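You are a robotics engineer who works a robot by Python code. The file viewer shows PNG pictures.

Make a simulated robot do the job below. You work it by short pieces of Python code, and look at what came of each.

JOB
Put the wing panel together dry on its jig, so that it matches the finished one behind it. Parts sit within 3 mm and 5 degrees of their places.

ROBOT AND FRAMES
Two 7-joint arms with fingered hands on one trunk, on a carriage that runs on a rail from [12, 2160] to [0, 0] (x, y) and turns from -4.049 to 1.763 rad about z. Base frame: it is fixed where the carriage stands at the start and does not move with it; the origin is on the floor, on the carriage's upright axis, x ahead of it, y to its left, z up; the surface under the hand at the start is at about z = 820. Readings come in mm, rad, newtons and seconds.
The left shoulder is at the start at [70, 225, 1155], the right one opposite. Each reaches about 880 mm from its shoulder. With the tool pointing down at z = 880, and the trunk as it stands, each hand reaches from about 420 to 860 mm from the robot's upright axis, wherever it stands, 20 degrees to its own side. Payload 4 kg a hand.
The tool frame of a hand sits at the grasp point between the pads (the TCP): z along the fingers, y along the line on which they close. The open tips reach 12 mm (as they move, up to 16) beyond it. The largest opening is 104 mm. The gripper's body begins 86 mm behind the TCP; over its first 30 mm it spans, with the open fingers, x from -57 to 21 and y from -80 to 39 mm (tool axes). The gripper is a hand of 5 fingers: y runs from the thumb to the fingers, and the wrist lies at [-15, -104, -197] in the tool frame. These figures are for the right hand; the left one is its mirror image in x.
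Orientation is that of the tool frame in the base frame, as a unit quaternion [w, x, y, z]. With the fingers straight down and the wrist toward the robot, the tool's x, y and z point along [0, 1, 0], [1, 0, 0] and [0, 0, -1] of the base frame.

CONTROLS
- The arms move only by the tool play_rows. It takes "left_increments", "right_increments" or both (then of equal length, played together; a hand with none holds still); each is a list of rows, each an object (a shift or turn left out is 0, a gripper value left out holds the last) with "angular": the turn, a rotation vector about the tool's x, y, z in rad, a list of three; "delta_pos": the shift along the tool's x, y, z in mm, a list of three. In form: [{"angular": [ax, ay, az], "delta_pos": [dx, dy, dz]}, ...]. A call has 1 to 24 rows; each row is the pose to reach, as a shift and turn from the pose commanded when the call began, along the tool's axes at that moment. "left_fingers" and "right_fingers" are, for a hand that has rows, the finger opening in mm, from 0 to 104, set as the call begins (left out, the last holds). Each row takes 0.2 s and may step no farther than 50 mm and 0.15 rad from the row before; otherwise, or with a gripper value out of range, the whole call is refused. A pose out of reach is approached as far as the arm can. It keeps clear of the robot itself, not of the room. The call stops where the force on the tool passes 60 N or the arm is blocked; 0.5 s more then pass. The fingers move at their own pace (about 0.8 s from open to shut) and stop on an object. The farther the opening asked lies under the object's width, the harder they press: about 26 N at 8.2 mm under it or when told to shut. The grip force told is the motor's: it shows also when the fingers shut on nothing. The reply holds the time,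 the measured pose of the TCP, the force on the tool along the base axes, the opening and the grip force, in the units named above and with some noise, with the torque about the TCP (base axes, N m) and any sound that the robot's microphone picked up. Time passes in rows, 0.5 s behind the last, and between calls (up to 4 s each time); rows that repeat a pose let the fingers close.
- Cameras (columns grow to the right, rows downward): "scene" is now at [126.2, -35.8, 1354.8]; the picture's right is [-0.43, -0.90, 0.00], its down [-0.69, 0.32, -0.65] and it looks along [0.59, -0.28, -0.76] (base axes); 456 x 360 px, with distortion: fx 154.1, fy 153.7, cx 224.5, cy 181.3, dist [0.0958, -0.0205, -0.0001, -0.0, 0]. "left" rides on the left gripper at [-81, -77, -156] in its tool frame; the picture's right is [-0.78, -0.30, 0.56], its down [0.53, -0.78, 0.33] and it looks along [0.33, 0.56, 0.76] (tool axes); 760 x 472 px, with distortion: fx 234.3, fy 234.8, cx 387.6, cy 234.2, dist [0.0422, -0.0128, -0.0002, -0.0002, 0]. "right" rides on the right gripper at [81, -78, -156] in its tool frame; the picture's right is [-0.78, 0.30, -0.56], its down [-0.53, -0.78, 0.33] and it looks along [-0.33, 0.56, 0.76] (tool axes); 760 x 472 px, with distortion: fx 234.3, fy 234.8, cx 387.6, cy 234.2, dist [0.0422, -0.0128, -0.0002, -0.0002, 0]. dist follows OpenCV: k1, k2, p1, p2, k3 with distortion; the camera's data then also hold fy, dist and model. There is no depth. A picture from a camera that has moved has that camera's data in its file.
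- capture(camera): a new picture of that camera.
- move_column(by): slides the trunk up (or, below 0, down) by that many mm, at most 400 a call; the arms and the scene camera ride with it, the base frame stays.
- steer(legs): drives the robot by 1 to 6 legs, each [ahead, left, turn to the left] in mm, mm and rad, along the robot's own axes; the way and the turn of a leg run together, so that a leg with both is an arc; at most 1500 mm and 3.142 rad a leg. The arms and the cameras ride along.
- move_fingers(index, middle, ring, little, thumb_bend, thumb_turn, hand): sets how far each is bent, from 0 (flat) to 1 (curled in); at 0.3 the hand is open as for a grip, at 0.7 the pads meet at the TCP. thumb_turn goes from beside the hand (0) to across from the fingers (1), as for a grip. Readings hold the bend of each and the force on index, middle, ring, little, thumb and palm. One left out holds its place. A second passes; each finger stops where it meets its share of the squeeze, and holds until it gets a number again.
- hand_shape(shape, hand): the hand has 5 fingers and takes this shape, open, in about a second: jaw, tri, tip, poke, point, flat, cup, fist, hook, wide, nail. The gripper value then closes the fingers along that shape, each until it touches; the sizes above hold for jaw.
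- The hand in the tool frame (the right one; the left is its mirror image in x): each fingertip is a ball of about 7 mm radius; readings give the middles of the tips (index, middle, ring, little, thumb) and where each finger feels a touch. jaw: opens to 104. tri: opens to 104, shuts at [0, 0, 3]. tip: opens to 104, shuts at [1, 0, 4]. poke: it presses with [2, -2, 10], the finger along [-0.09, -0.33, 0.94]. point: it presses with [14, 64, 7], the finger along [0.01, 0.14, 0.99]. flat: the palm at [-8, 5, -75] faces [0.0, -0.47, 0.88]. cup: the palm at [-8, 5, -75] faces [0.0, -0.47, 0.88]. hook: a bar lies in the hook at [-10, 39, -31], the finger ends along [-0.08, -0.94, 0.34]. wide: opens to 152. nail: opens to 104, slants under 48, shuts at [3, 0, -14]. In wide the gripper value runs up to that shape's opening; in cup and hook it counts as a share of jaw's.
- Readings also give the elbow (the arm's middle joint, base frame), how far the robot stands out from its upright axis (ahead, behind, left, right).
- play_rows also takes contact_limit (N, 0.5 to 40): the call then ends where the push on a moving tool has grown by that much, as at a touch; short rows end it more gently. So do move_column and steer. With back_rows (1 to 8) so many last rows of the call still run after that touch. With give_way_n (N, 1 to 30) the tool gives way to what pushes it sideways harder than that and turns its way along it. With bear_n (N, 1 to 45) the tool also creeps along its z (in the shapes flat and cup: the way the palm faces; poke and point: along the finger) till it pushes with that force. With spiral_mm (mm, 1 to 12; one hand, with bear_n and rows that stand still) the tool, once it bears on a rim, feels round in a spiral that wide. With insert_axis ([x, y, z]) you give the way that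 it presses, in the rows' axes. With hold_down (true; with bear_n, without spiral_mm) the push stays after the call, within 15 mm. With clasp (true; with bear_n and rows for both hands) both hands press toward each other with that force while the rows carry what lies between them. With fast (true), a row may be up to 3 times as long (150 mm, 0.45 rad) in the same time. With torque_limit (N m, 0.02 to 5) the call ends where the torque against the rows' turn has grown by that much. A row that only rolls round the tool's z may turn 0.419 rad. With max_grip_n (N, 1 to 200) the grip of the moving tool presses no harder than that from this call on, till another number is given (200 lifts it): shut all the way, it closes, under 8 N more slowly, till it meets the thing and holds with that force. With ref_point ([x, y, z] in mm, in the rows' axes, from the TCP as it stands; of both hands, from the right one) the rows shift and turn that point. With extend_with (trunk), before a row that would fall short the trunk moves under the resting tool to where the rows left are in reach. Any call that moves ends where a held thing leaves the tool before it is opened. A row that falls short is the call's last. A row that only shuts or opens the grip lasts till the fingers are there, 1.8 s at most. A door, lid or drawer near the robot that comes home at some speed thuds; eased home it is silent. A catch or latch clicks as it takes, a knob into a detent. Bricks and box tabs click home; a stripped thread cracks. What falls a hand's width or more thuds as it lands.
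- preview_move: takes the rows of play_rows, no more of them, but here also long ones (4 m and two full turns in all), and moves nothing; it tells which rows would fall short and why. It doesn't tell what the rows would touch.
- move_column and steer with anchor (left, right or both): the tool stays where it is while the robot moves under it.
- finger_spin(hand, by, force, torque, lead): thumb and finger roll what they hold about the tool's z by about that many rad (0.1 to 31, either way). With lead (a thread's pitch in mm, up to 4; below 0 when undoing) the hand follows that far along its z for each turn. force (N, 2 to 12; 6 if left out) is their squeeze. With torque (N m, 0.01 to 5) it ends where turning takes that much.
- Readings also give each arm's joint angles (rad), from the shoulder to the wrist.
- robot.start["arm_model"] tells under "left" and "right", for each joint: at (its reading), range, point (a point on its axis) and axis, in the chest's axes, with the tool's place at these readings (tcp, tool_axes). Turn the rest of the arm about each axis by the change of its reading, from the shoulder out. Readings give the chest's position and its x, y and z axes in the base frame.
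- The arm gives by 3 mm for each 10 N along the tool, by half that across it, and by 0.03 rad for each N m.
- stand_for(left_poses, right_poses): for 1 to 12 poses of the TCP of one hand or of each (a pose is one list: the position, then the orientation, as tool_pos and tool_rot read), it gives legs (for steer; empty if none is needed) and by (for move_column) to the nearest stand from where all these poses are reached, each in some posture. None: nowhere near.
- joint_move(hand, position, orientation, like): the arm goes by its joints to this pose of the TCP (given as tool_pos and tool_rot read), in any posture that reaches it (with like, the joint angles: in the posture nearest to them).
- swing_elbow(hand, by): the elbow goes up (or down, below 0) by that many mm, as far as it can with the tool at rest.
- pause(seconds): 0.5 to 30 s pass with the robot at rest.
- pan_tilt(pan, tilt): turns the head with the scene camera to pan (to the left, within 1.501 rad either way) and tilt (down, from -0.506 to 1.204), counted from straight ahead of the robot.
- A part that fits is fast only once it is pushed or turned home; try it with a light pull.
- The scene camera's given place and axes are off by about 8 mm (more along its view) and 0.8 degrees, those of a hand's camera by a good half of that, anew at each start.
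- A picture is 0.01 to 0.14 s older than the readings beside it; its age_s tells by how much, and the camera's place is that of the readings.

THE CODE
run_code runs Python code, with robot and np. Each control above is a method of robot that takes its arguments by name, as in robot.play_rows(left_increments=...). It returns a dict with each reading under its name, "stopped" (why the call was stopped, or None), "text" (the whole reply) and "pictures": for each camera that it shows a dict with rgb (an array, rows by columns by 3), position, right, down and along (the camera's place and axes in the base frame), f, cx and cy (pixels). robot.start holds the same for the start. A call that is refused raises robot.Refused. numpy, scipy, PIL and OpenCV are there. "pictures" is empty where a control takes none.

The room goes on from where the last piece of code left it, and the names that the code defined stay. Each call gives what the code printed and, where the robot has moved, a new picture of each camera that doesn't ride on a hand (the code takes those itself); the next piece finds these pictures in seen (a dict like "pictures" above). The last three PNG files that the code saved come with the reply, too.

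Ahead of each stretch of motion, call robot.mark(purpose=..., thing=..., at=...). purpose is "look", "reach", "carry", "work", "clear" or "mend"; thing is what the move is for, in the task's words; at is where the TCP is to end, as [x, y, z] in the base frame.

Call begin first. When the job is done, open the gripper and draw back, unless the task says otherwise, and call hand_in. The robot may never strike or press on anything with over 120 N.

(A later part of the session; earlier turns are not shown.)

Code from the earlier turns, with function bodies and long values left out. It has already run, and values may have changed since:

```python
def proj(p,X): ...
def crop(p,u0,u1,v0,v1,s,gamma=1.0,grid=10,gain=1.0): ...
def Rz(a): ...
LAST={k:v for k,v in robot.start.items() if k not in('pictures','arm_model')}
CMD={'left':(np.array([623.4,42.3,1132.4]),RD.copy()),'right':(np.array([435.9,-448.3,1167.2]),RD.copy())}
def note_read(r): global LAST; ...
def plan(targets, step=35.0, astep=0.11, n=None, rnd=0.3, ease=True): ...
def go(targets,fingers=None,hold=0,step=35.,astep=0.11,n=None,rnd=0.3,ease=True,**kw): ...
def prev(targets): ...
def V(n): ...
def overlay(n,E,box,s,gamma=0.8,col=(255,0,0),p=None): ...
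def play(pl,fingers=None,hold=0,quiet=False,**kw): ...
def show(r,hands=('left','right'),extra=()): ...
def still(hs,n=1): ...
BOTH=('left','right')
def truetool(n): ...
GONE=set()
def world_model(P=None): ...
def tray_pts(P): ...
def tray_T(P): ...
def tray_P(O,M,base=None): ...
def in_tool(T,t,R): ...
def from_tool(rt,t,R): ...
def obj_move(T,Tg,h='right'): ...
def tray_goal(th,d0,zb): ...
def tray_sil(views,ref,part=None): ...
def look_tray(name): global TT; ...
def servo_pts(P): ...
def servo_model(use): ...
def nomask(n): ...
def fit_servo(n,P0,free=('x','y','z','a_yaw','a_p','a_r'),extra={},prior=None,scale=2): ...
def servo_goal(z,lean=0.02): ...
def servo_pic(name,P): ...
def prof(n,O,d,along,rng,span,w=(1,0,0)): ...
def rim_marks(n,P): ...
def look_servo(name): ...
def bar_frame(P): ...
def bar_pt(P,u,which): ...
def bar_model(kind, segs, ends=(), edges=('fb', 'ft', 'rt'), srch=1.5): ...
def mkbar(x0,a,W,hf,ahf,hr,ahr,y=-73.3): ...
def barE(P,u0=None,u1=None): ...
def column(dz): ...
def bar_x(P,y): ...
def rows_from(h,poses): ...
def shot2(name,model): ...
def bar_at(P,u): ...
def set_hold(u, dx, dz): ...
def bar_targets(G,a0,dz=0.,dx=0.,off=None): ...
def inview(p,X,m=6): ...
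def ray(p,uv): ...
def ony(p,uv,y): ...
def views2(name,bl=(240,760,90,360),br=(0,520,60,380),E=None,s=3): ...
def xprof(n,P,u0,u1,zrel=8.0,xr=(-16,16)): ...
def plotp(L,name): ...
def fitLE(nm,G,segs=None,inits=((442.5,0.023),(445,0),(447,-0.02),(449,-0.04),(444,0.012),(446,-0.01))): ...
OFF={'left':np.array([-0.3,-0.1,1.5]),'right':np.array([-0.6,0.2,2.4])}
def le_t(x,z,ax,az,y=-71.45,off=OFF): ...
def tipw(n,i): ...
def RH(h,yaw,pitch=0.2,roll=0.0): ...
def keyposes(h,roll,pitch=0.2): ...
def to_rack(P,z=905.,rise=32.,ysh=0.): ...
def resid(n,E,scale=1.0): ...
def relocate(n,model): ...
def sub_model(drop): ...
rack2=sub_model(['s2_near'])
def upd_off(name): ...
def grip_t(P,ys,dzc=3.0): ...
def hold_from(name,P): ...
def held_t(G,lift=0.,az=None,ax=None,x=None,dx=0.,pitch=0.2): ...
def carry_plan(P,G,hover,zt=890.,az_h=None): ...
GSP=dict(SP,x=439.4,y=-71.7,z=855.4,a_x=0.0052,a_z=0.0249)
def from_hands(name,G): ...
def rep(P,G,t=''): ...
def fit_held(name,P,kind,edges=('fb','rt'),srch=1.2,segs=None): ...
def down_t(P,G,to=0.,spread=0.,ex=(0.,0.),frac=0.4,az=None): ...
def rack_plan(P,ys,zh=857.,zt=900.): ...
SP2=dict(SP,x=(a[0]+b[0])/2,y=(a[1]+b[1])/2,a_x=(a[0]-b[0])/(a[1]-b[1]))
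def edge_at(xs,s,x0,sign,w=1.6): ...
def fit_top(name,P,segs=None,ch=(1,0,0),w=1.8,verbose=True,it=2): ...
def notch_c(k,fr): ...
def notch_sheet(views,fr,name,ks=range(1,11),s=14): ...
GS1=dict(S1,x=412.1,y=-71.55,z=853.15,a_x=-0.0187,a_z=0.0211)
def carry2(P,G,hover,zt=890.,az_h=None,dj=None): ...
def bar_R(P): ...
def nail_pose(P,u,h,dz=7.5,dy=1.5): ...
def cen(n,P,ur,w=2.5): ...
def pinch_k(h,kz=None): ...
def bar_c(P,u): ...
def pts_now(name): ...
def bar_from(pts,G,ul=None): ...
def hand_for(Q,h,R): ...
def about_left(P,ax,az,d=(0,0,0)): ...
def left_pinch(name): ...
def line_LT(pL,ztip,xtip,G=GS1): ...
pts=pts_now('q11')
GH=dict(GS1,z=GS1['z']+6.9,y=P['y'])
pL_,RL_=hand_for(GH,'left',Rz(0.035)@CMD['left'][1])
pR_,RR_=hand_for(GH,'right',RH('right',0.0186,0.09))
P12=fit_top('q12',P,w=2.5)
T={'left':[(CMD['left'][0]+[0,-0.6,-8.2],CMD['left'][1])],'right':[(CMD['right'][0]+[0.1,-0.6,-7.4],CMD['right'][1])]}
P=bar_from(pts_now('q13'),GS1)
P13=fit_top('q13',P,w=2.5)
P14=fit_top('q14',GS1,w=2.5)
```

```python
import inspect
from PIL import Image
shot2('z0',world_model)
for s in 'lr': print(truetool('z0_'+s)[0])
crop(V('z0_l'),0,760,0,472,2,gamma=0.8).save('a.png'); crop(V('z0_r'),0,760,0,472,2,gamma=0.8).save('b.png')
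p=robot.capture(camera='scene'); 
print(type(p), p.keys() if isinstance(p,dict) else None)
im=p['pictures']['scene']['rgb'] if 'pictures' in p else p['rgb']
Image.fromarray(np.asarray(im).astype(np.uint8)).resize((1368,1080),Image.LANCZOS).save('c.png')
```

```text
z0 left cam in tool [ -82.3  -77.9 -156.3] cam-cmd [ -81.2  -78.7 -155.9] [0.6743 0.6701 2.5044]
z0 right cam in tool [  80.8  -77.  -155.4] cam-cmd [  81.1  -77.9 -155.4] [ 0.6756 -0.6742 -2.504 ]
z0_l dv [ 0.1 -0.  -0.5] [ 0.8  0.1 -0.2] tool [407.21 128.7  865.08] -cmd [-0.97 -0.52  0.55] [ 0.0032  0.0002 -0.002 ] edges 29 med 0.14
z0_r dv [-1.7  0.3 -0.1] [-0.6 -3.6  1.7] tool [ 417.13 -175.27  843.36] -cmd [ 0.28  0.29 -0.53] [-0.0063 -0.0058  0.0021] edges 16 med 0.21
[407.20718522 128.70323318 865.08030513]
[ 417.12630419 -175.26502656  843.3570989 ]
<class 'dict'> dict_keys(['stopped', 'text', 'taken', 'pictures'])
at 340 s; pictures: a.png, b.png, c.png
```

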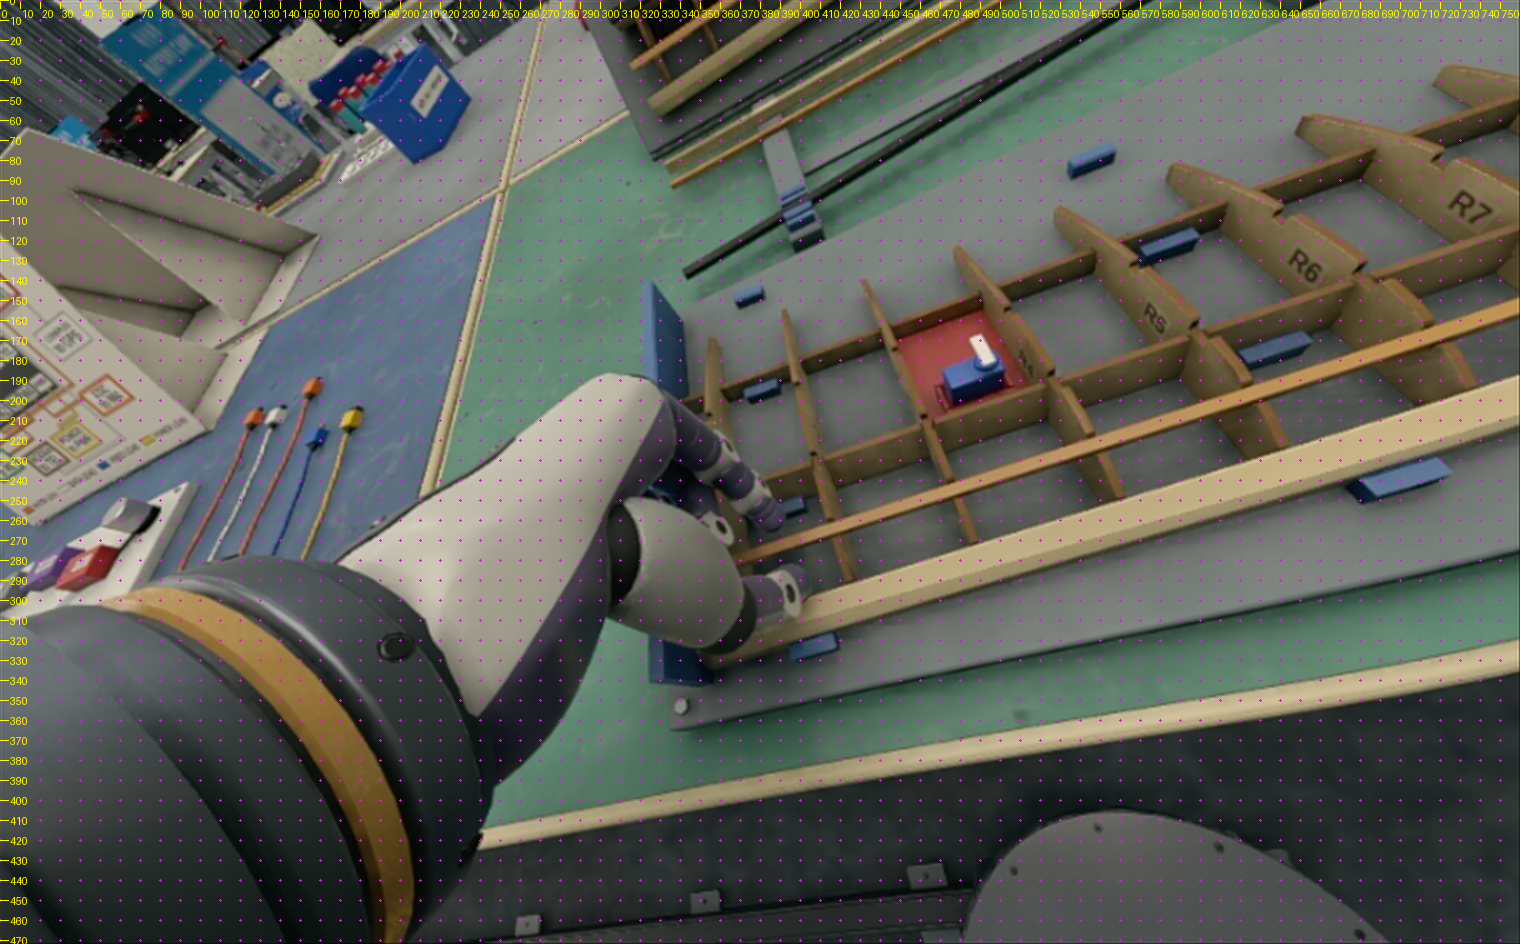

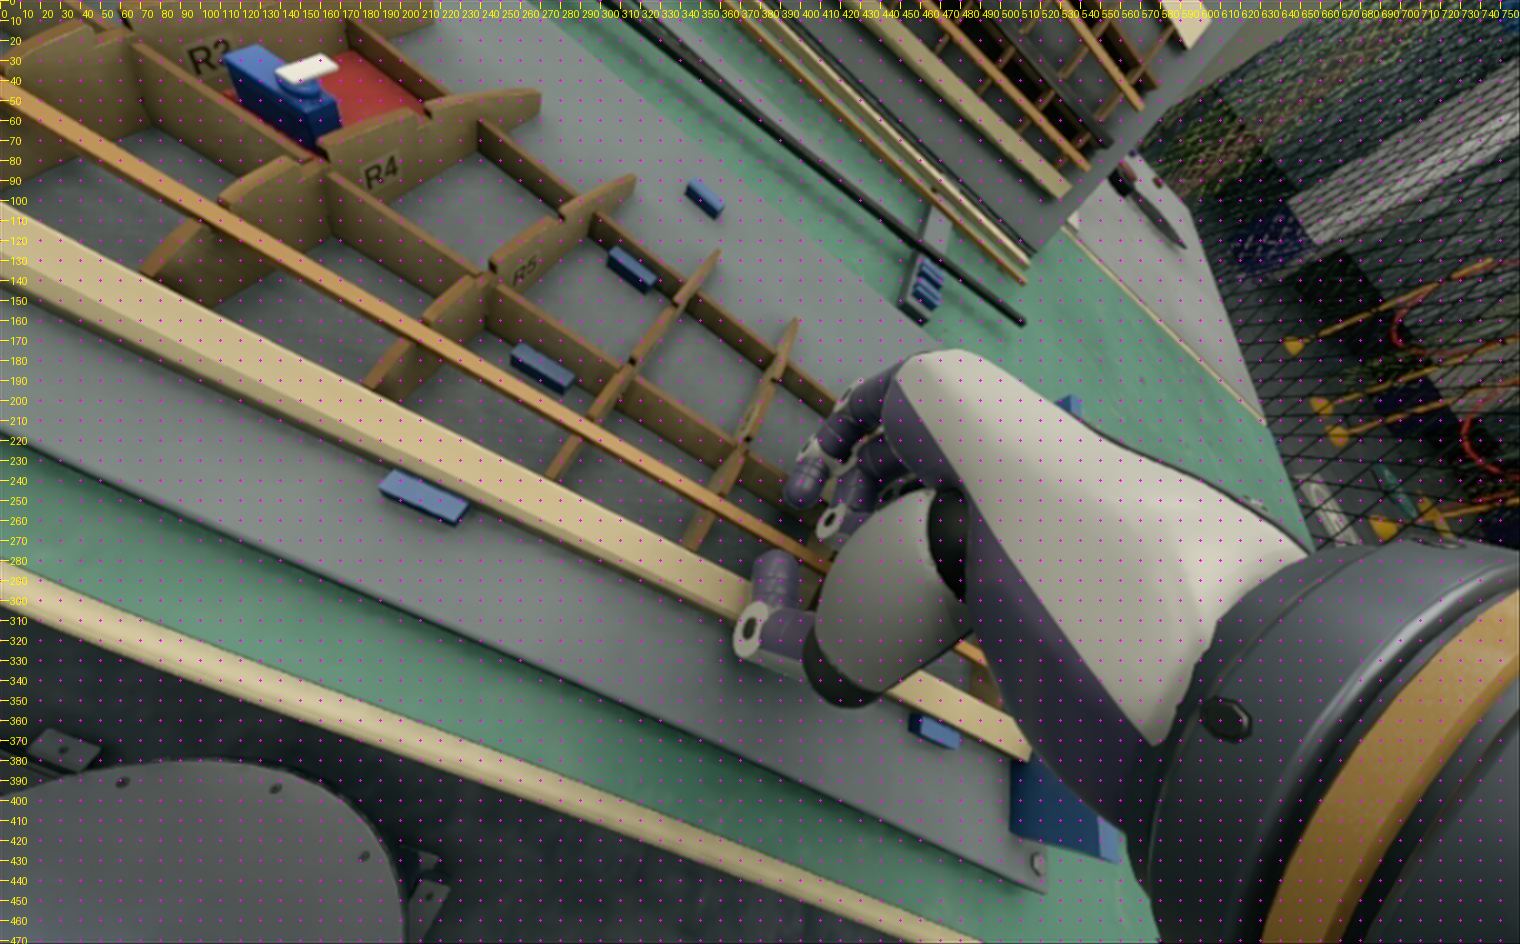

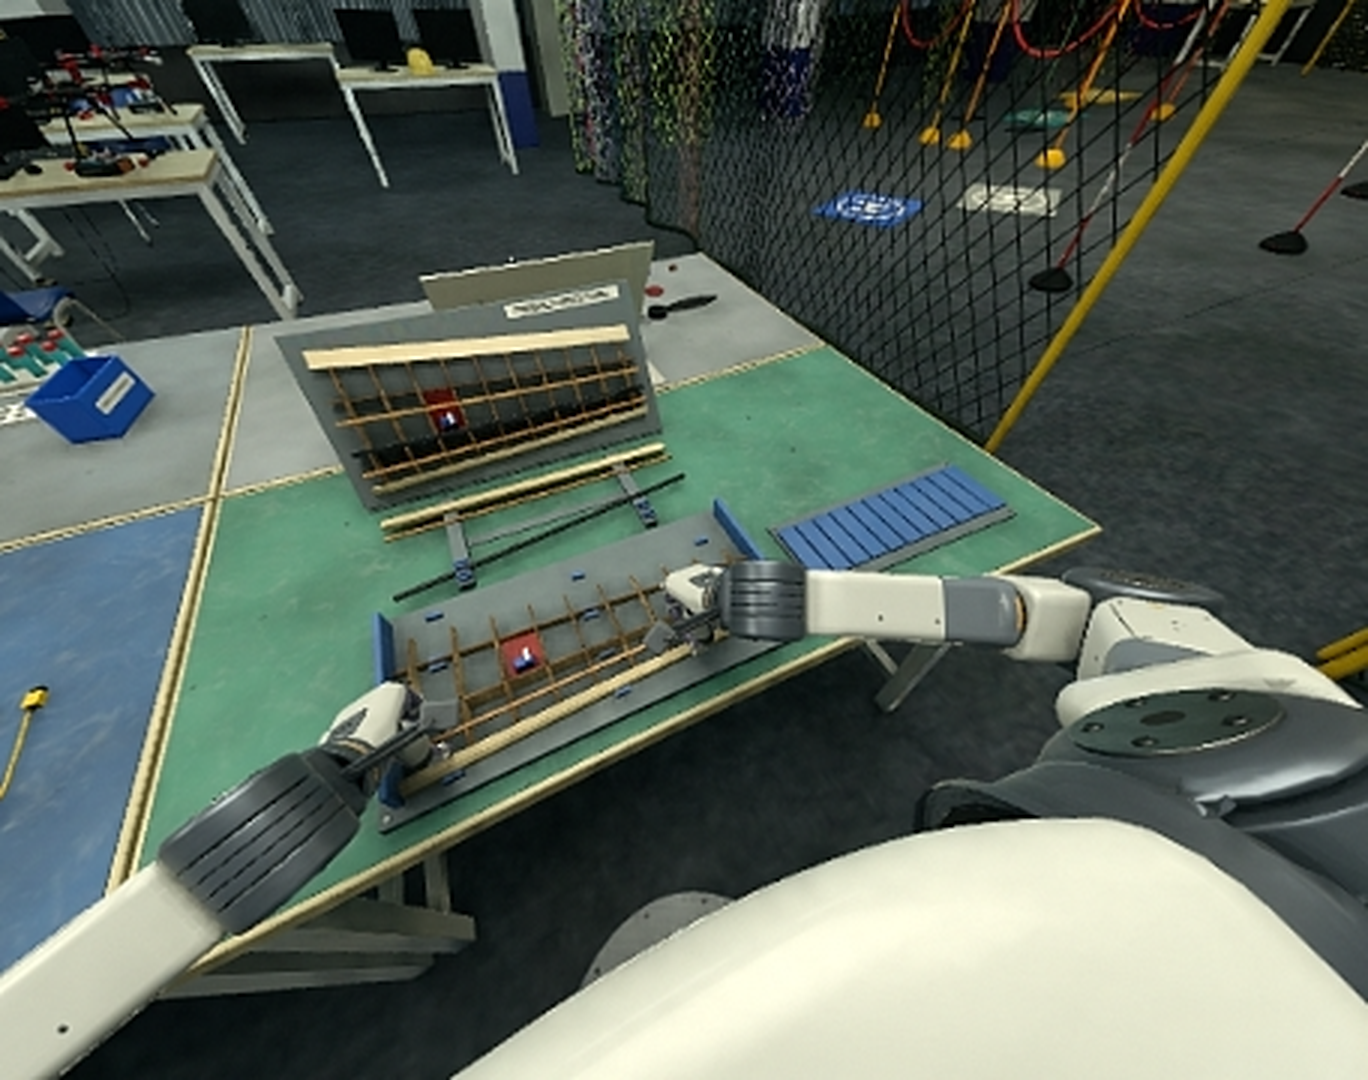

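```python
SP2['W']=8.0; GSP['W']=8.0
T={h:[(CMD[h][0]+[0,0,24],CMD[h][1])] for h in BOTH}
prev(T)
robot.mark(purpose='clear',thing='front stringer',at=[float(v) for v in T['right'][0][0]])
r=go(T,n=5)
shot2('z1',world_model)
E=barE(GS1)
views2('z1',E=E)
```

```text
every row is in reach
left fingertips at the last pose, as now bent (base frame): [[424.0, 130.0, 884.0], [401.0, 146.0, 933.0], [397.0, 164.0, 937.0], [393.0, 176.0, 941.0], [392.0, 126.0, 885.0]]
right fingertips at the last pose, as now bent (base frame): [[434.0, -175.0, 882.0], [413.0, -189.0, 914.0], [410.0, -206.0, 920.0], [409.0, -217.0, 926.0], [400.0, -175.0, 883.0]]
t 341.1 stopped: None
  left [408.0, 128.2, 887.3] cmd [408.2 129.2 888.5] rot [-0.     0.001 -0.003] F [0.2, 0.2, 0.7] T [-0.01, 0.03, 0.02] gap 15.8 grip 0.1 ff [0.0, 0.0, 0.0, 0.1, 0.1, 0.0]
  right [417.2, -174.1, 867.5] cmd [ 416.8 -175.6  867.9] rot [0.002 0.003 0.003] F [0.0, -0.8, 0.3] T [0.0, -0.01, -0.01] gap 17.1 grip 0.0 ff [0.0, 0.0, 0.1, 0.0, 0.1, 0.0]
z1 left cam in tool [ -81.5  -78.2 -155.3] cam-cmd [ -82.   -78.6 -154. ] [0.671  0.6709 2.5061]
z1 right cam in tool [  79.8  -77.1 -156.9] cam-cmd [  80.7  -76.3 -156.8] [ 0.6701 -0.6654 -2.5085]
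z1_l dv [-1.2  0.3 -1.2] [ 1.3  0.9 -1.2] tool [407.08 128.46 888.22] -cmd [-1.09 -0.76 -0.32] [ 0.0017  0.0003 -0.0021] edges 30 med 0.12
z1_r dv [-1.6 -0.3 -0.3] [-0.9 -1.7  1.4] tool [ 417.71 -174.76  868.11] -cmd [0.86 0.79 0.23] [-0.0015  0.0024  0.0016] edges 17 med 0.18
at 341 s; pictures: scene, a.png, b.png
```

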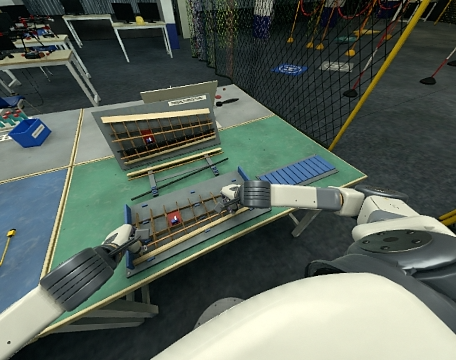

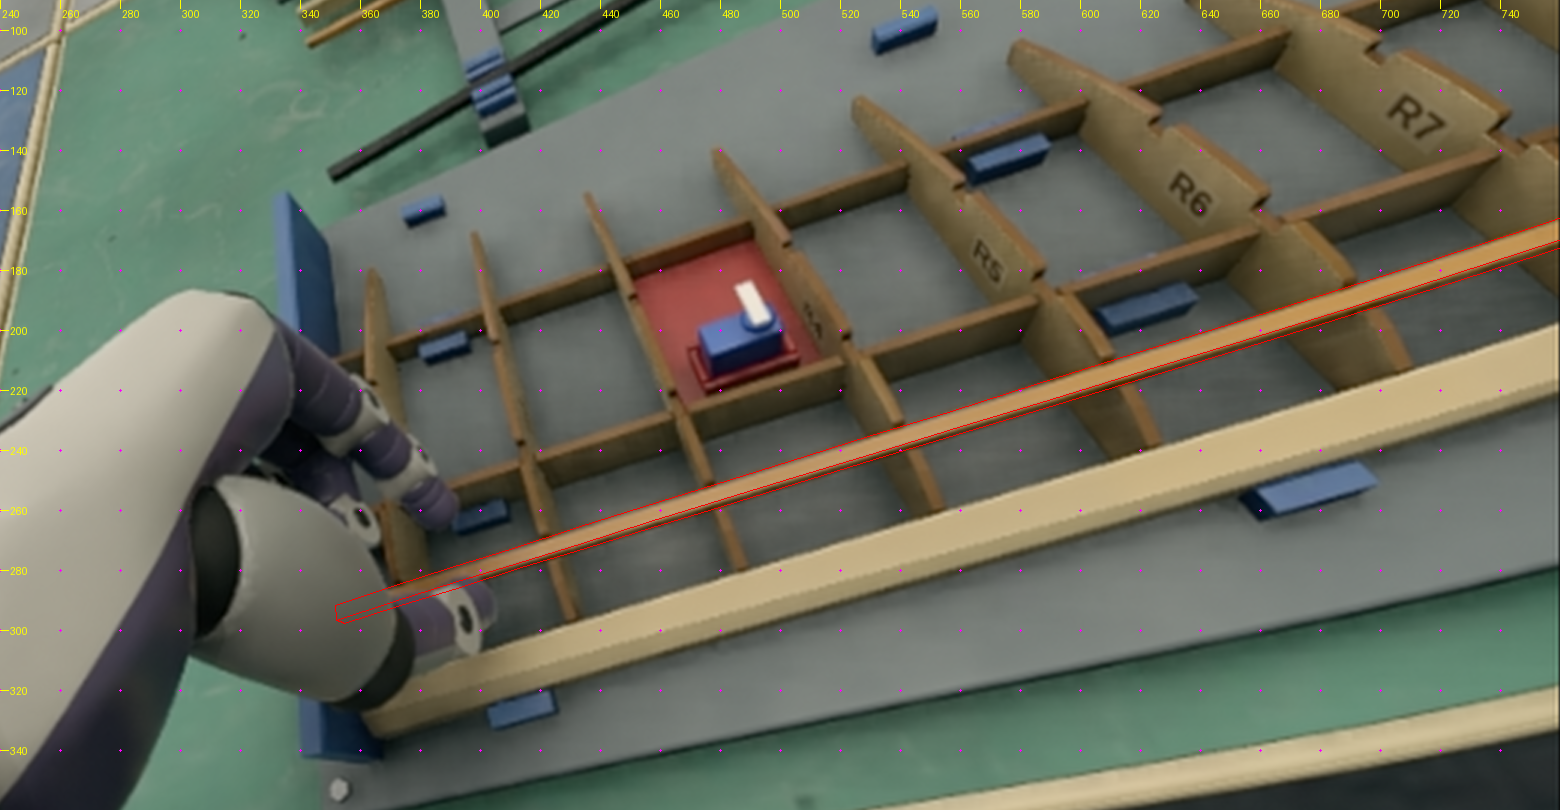

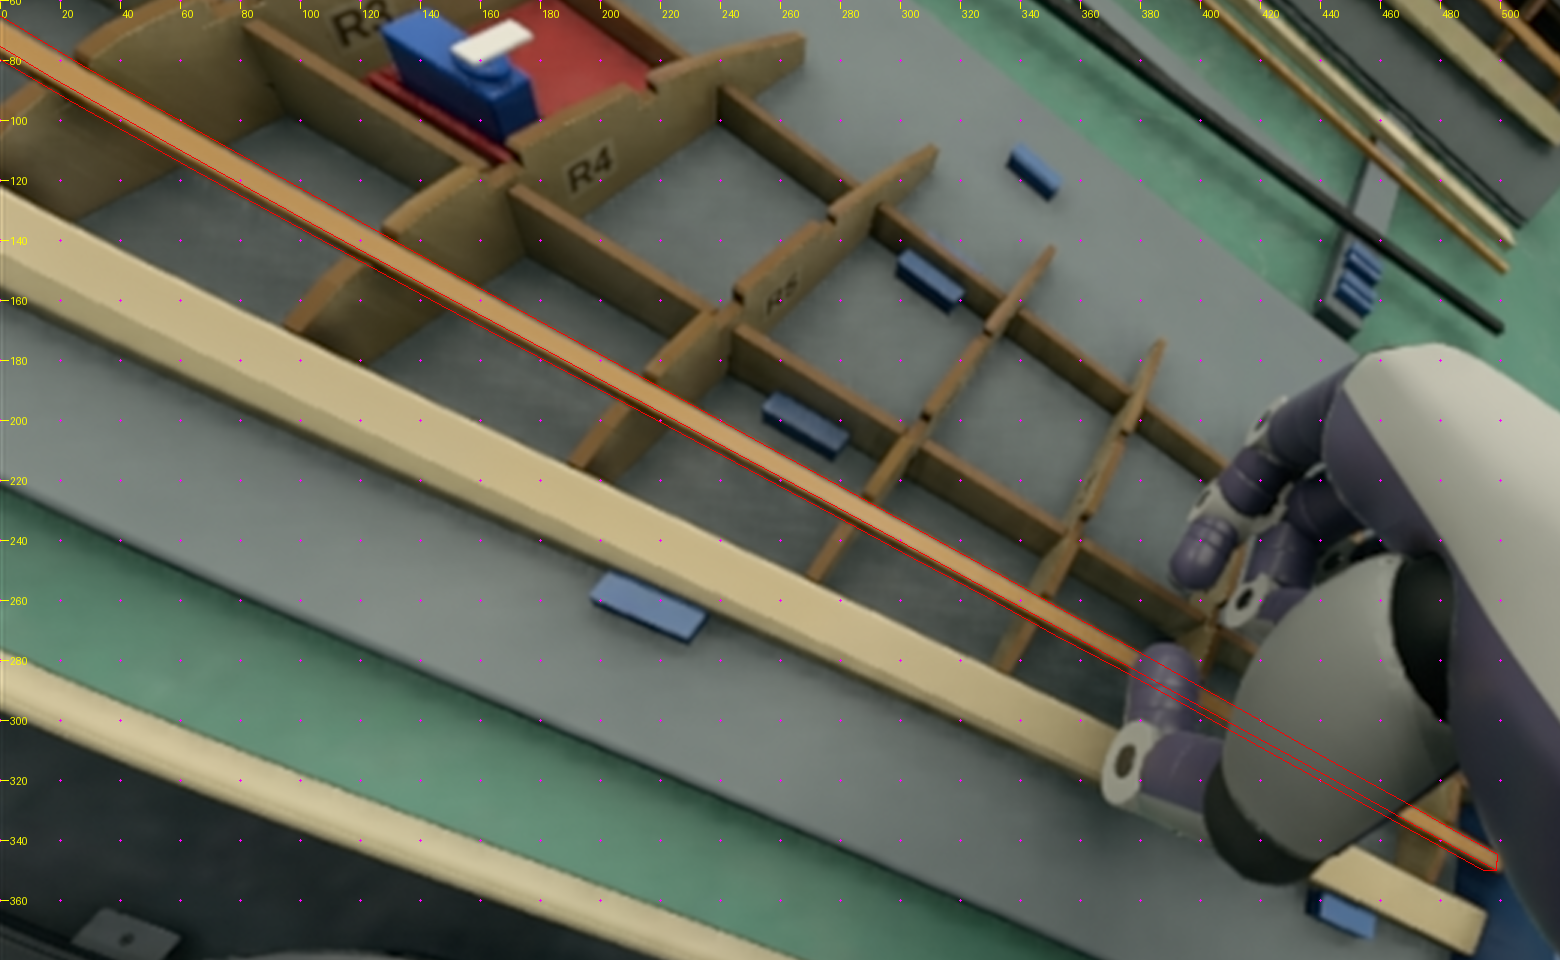

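```python
ys={'left':124.4,'right':-175.8}
T=rack_plan(SP2,ys,zh=860.,zt=897.)
for h in BOTH: T[h]=T[h][1:]
T['left'][0]=(T['left'][0][0]+[-10,0,3],T['left'][0][1])
T['right'][0]=(T['right'][0][0]+[-20,0,-3],RH('right',0.0,0.15))
for h in BOTH: print([t[0].round(1) for t in T[h]])
pl=plan(T); print(len(pl['left']))
r=prev(pl)
```

```text
[array([443.2, 129.2, 900. ]), array([603.2, 124.2, 893.7]), array([653.2, 124.2, 873.7]), array([653.2, 124.2, 861.7])]
[array([ 441.8, -175.6,  894. ]), array([ 642.9, -175.2,  892.2]), array([ 692.9, -175.2,  872.2]), array([ 692.9, -175.2,  860.2])]
12
every row is in reach
left fingertips at the last pose, as now bent (base frame): [[669.0, 125.0, 857.0], [647.0, 140.0, 907.0], [642.0, 158.0, 911.0], [639.0, 170.0, 915.0], [637.0, 121.0, 858.0]]
right fingertips at the last pose, as now bent (base frame): [[708.0, -173.0, 873.0], [691.0, -194.0, 904.0], [690.0, -211.0, 908.0], [691.0, -224.0, 912.0], [677.0, -178.0, 875.0]]
at 341 s; pictures: scene
```

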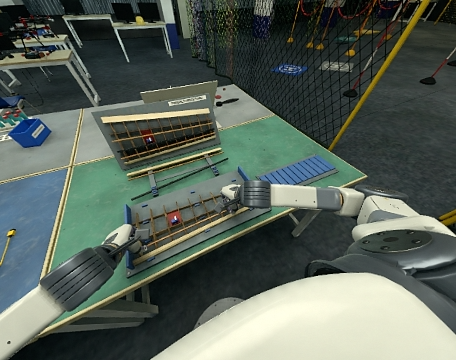

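```python
robot.mark(purpose='mend',thing='spar',at=[692.9,-175.2,841.5])
r=play(pl,fingers={'left':24})
r=note_read(robot.hand_shape(shape='tip',hand='right')); show(r)
shot2('z2',rack2)
views2('z2',E=barE(SP2))
```

```text
t 344.0 stopped: None
  left [652.7, 124.7, 861.9] cmd [653.2 124.2 861.7] rot [-0.004  0.001  0.001] F [0.9, 0.0, -0.6] T [0.01, -0.01, 0.01] gap 22.7 grip 0.1 ff [0.0, 0.0, 0.1, 0.1, 0.1, 0.0]
  right [692.8, -174.5, 859.1] cmd [ 692.9 -175.2  860.2] rot [ 0.001  0.002 -0.   ] F [0.1, 0.1, -0.1] T [-0.01, 0.0, 0.03] gap 17.1 grip 0.2 ff [0.1, 0.1, 0.0, 0.0, 0.0, 0.1]
t 344.9 stopped: None
  left [652.5, 124.7, 861.8] cmd [653.2 124.2 861.7] rot [-0.004  0.001  0.001] F [0.8, -0.7, 0.0] T [0.04, 0.01, -0.03] gap 22.7 grip 0.0 ff [0.0, 0.0, 0.1, 0.0, 0.1, 0.0]
  right [692.6, -174.8, 859.1] cmd [ 692.9 -175.2  860.2] rot [ 0.001  0.002 -0.002] F [0.2, 0.4, -0.5] T [0.01, 0.02, -0.01] gap 91.2 grip 0.0 ff [0.1, 0.1, 0.0, 0.1, 0.0, 0.1]
z2 left cam in tool [ -81.9  -79.2 -155.7] cam-cmd [ -80.8  -79.6 -156.4] [0.6693 0.674  2.5116]
z2 right cam in tool [  81.4  -77.6 -156.4] cam-cmd [  81.5  -77.5 -155.5] [ 0.672  -0.6699 -2.5106]
z2_l dv [-0.8  1.7 -0.2] [-6.2 -1.5 -2.1] tool [651.41 124.27 862.04] -cmd [-1.84  0.07  0.34] [-0.0049 -0.0069 -0.0021] edges 20 med 0.11
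z2_r dv [-2.2  1.4  0.1] [-6.4 -2.  -1. ] tool [ 692.36 -173.48  858.62] -cmd [-0.55  1.72 -1.58] [ 0.0026 -0.0059 -0.0015] edges 13 med 0.24
at 346 s; pictures: scene, a.png, b.png
```

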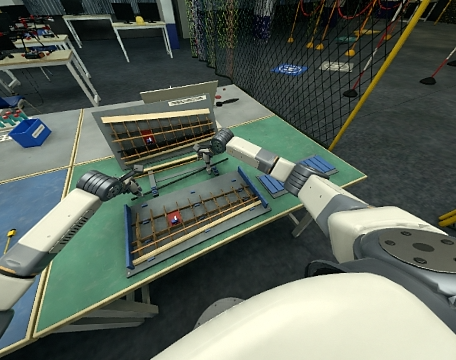

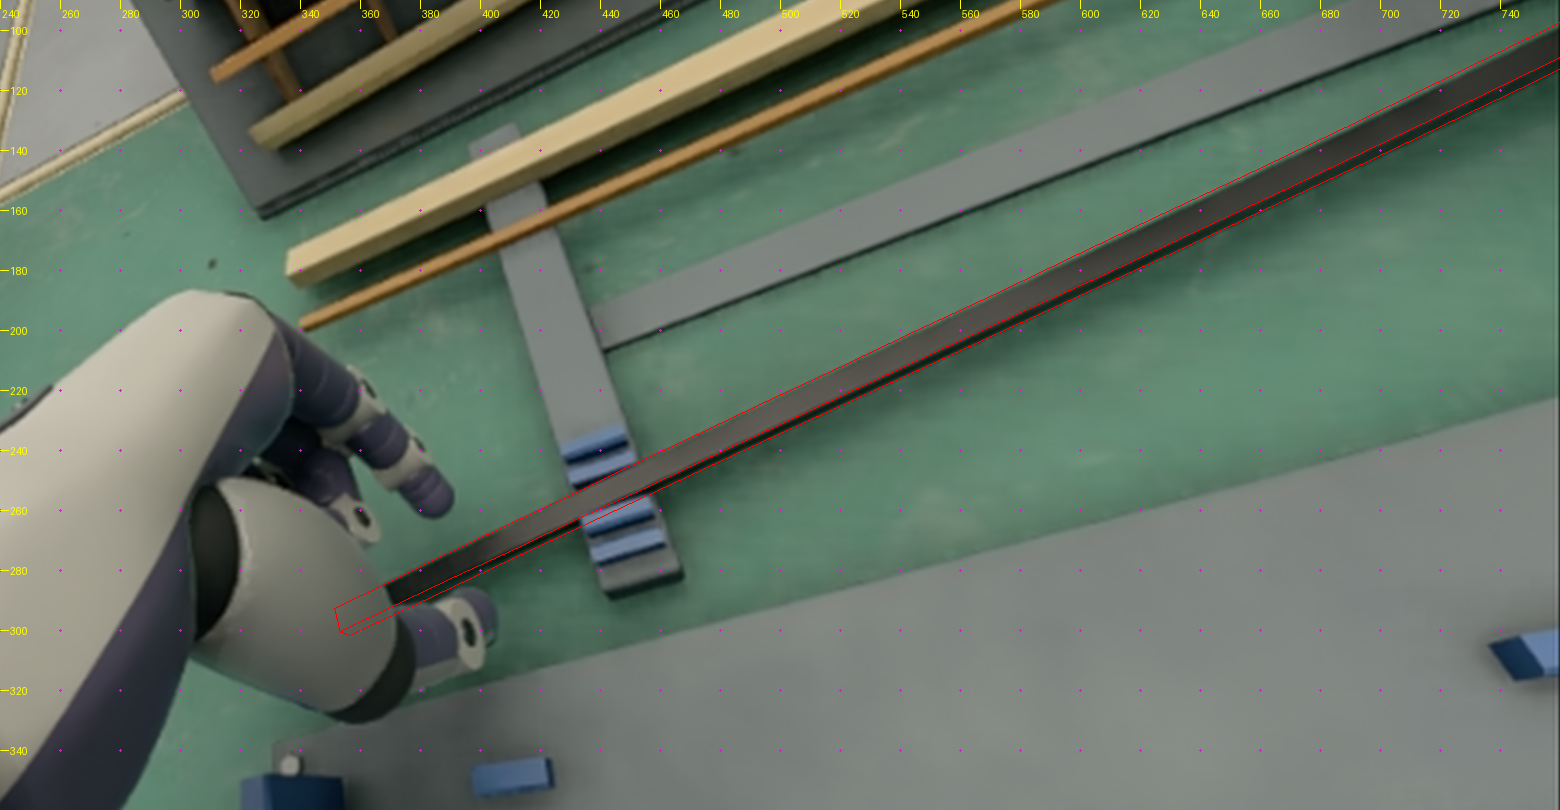

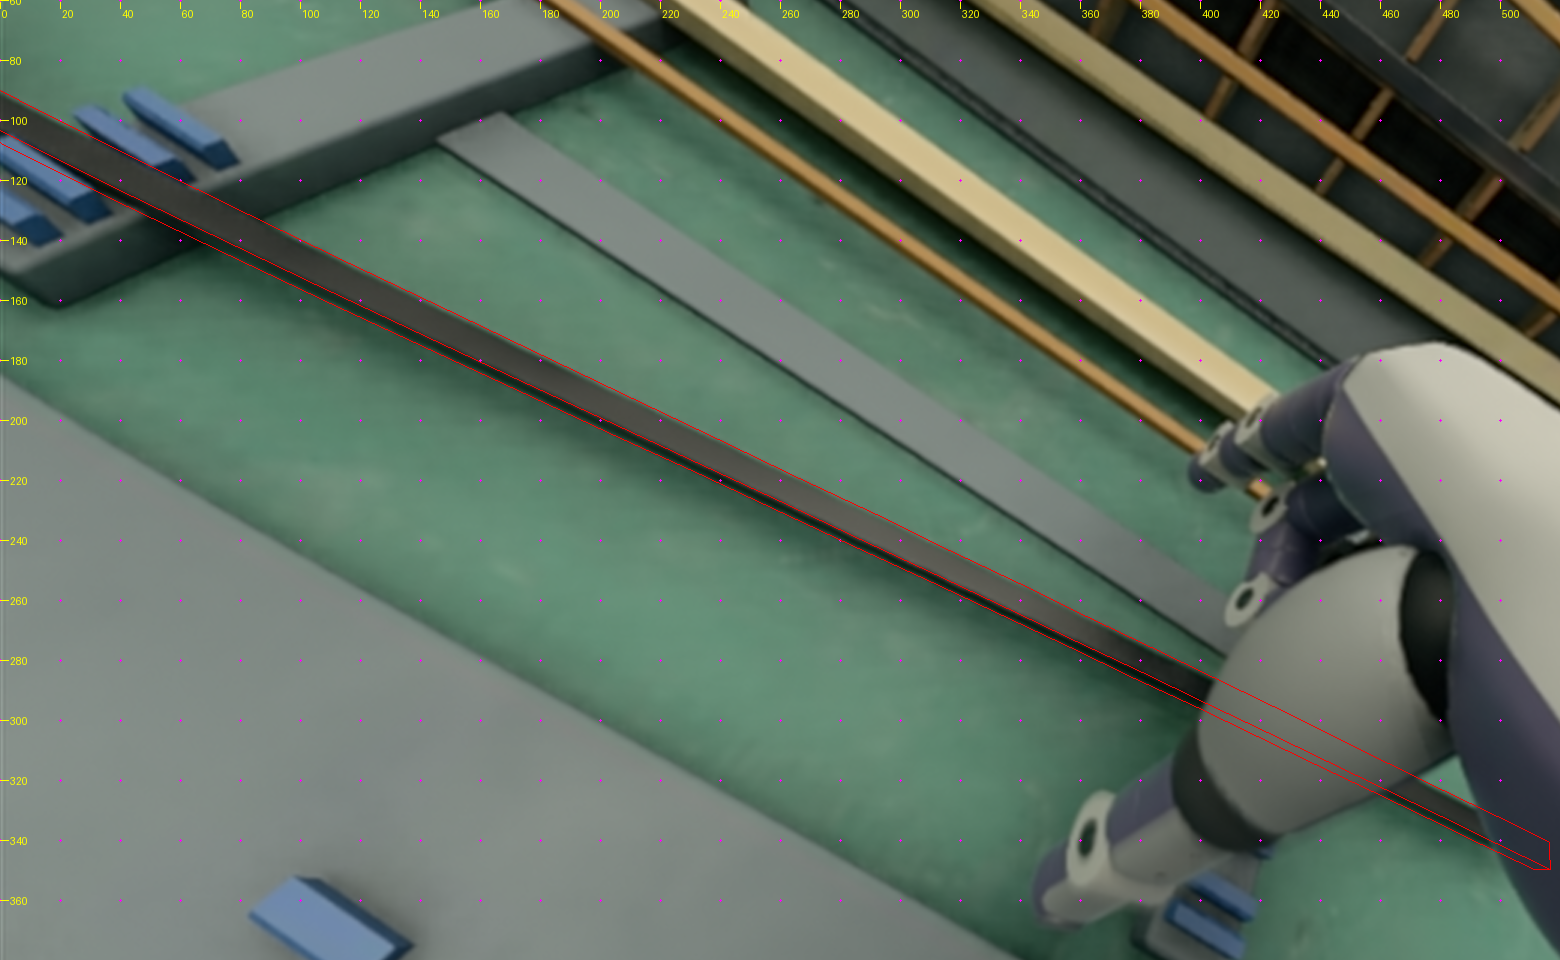

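```python
print(list(rack2().keys())); print(list(world_model().keys())); print(GONE)
E=barE(SP2)
ims=[]
for n in ['z0','z1']:
    for s,sg in (('l',1),('r',-1)):
        e=bar_pt(SP2,sg*SP2['L']/2,'ft'); px=np.ravel(proj(V(n+'_'+s),e)); 
        c,rw=int(px[0]),int(px[1]); print(n,s,px)
        ims.append(overlay(n+'_'+s,E,(c-20,c+20,rw-16,rw+16),16))
W=Image.new('RGB',(1280,1024))
for i,im in enumerate(ims): W.paste(im,((i%2)*640,(i//2)*512))
W.save('a.png')
```

```text
['LE_r_o', 'LE_r_p', 'LE_r_m', 'LE_m_o', 'LE_m_p', 'LE_m_m', 'LE_t_o', 'LE_t_p', 'LE_t_m', 'Fa_r_o', 'Fa_r_p', 'Fa_r_m', 'Fb_r_o', 'Fb_r_p', 'Fb_r_m', 'Fa_m_o', 'Fa_m_p', 'Fa_m_m', 'Fb_m_o', 'Fb_m_p', 'Fb_m_m', 'Fa_t_o', 'Fa_t_p', 'Fa_t_m', 'Fb_t_o', 'Fb_t_p', 'Fb_t_m', 'Ra_r_o', 'Ra_r_p', 'Ra_r_m', 'Rb_r_o', 'Rb_r_p', 'Rb_r_m', 'Ra_m_o', 'Ra_m_p', 'Ra_m_m', 'Rb_m_o', 'Rb_m_p', 'Rb_m_m', 'Ra_t_o', 'Ra_t_p', 'Ra_t_m', 'Rb_t_o', 'Rb_t_p', 'Rb_t_m', 'TE_r_o', 'TE_r_p', 'TE_r_m', 'TE_m_o', 'TE_m_p', 'TE_m_m', 'TE_t_o', 'TE_t_p', 'TE_t_m', 'back', 'st_far', 'st_near', 'wl_bot', 'wl_ch', 'wl_out', 'wl_end', 'wr_bot', 'wr_ch', 'wr_out', 'wr_end', 'bar110', 'bar111', 'bar112', 'bar1-10', 'bar1-11', 'bar1-12', 'bar210', 'bar211', 'bar212', 'bar2-10', 'bar2-11', 'bar2-12', 's2_far', 'te_near', 'te_far']
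['LE_r_o', 'LE_r_p', 'LE_r_m', 'LE_m_o', 'LE_m_p', 'LE_m_m', 'LE_t_o', 'LE_t_p', 'LE_t_m', 'Fa_r_o', 'Fa_r_p', 'Fa_r_m', 'Fb_r_o', 'Fb_r_p', 'Fb_r_m', 'Fa_m_o', 'Fa_m_p', 'Fa_m_m', 'Fb_m_o', 'Fb_m_p', 'Fb_m_m', 'Fa_t_o', 'Fa_t_p', 'Fa_t_m', 'Fb_t_o', 'Fb_t_p', 'Fb_t_m', 'Ra_r_o', 'Ra_r_p', 'Ra_r_m', 'Rb_r_o', 'Rb_r_p', 'Rb_r_m', 'Ra_m_o', 'Ra_m_p', 'Ra_m_m', 'Rb_m_o', 'Rb_m_p', 'Rb_m_m', 'Ra_t_o', 'Ra_t_p', 'Ra_t_m', 'Rb_t_o', 'Rb_t_p', 'Rb_t_m', 'TE_r_o', 'TE_r_p', 'TE_r_m', 'TE_m_o', 'TE_m_p', 'TE_m_m', 'TE_t_o', 'TE_t_p', 'TE_t_m', 'back', 'wl_bot', 'wl_ch', 'wl_out', 'wl_end', 'wr_bot', 'wr_ch', 'wr_out', 'wr_end', 'front', 'wl_otop', 'wl_obot', 'wr_otop', 'wr_obot']
{'fw', 'rw', 'le'}
z0 l [341.79646764 136.84315299]
z0 r [513.71567015 162.63499418]
z1 l [349.54523671 148.44647132]
z1 r [502.06650575 170.89856264]
at 346 s; pictures: a.png
```

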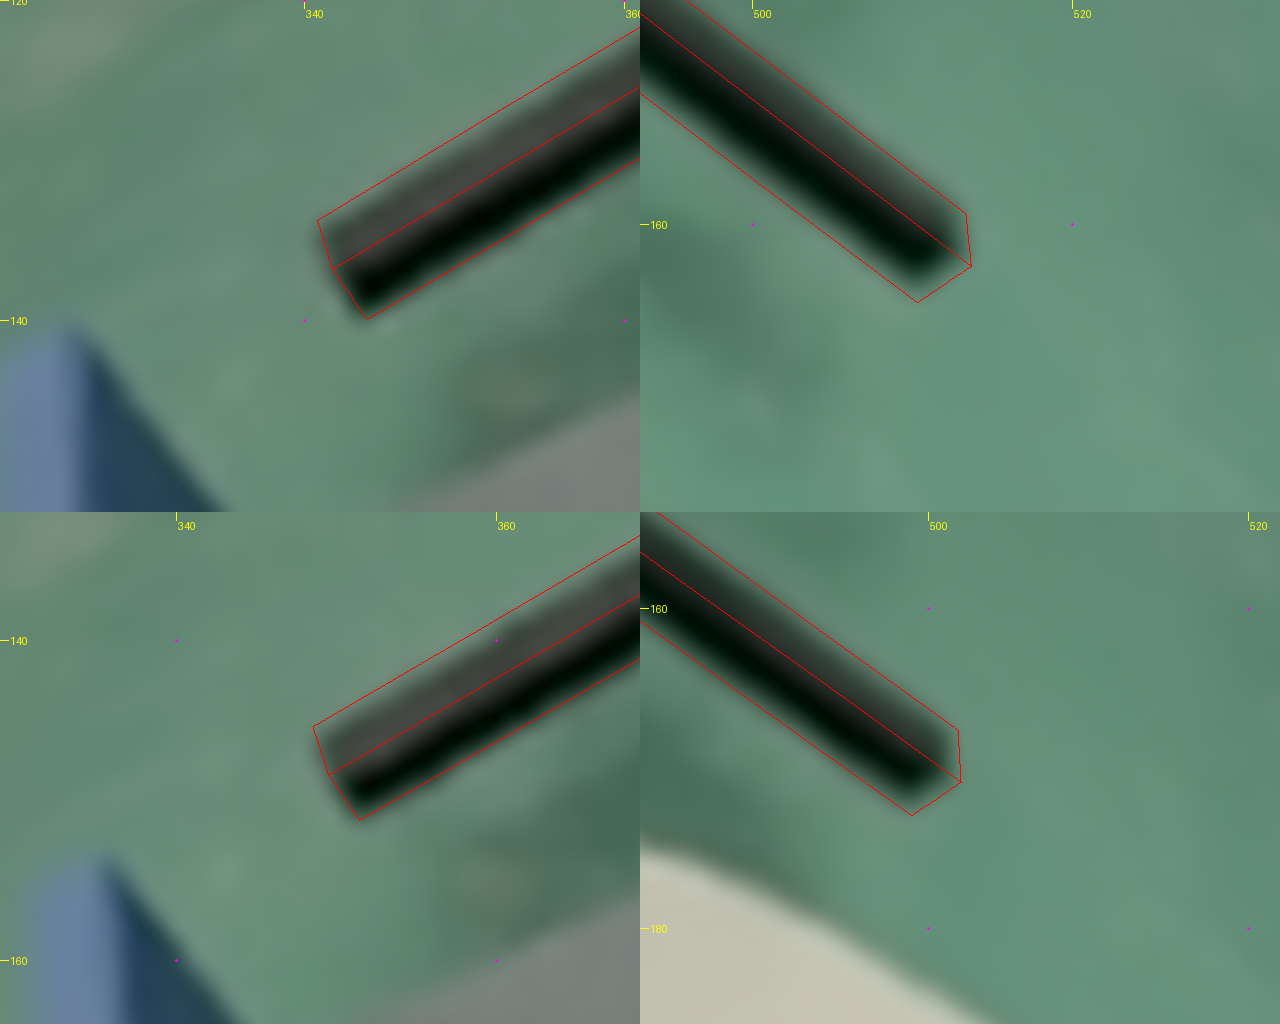

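```python
upd_off('z2'); print(OFF)
OFF['right']=OFF['right']*np.array([1,0.6,0.7])
G=grip_t(SP2,ys,dzc=2.8)
T={h:[(G[h]-OFF[h]+[0,0,9],CMD[h][1]),(G[h]-OFF[h],CMD[h][1])] for h in BOTH}
print(G,{h:T[h][-1][0] for h in BOTH})
r=go(T,fingers={'left':20,'right':20},n=6)
shot2('z3',rack2)
for h in BOTH: print(h,truetool('z3_'+h[0])[0]-G[h], LAST[h+'_fingertips'][0],LAST[h+'_fingertips'][4])
views2('z3',E=barE(SP2))
```

```text
{'left': array([-1.83665612,  0.0735656 ,  0.3398963 ]), 'right': array([-0.54984223,  1.72426223, -1.57775182])}
{'left': array([654.84566981, 124.4       , 841.13      ]), 'right': array([ 692.71226249, -175.8       ,  841.13      ])} {'left': array([656.68232593, 124.3264344 , 840.7901037 ]), 'right': array([ 693.26210472, -176.83455734,  842.23442628])}
t 349.2 stopped: None
  left [657.1, 124.5, 839.9] cmd [656.7 124.3 840.8] rot [-0.004  0.001  0.001] F [0.0, -0.1, 0.2] T [0.0, 0.01, -0.01] gap 19.6 grip 0.0 ff [0.0, 0.1, 0.1, 0.0, 0.0, 0.1]
  right [692.5, -175.9, 841.1] cmd [ 693.3 -176.8  842.2] rot [ 0.001  0.002 -0.002] F [0.7, -0.6, -0.1] T [0.01, 0.0, -0.01] gap 22.3 grip 0.1 ff [0.2, 0.1, 0.0, 0.0, 0.0, 0.0]
z3 left cam in tool [ -81.9  -78.1 -155.8] cam-cmd [ -81.   -77.4 -155.4] [0.6676 0.6753 2.5118]
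z3 right cam in tool [  80.6  -78.7 -155.9] cam-cmd [  81.3  -79.  -154.8] [ 0.67   -0.6706 -2.509 ]
z3_l dv [-0.6  0.3 -1.9] [-0.2  0.2 -2.8] tool [656.46 123.57 841.95] -cmd [-0.22 -0.76  1.16] [-0.0033 -0.0026  0.0001] edges 16 med 0.14
z3_r dv [ 0.6 -0.9 -1.5] [3.9 0.6 1.2] tool [ 691.49 -176.59  842.57] -cmd [-1.77  0.24  0.33] [-0.0001  0.0039 -0.0004] edges 13 med 0.33
left [ 1.61327722 -0.82867357  0.8169675 ] [0.4, 17.1, 4.3] [0.4, -17.9, 2.2]
right [-1.2237868  -0.79129328  1.43787987] [1.0, 13.1, 2.8] [0.4, -17.9, 3.0]
at 349 s; pictures: scene, a.png, b.png
```

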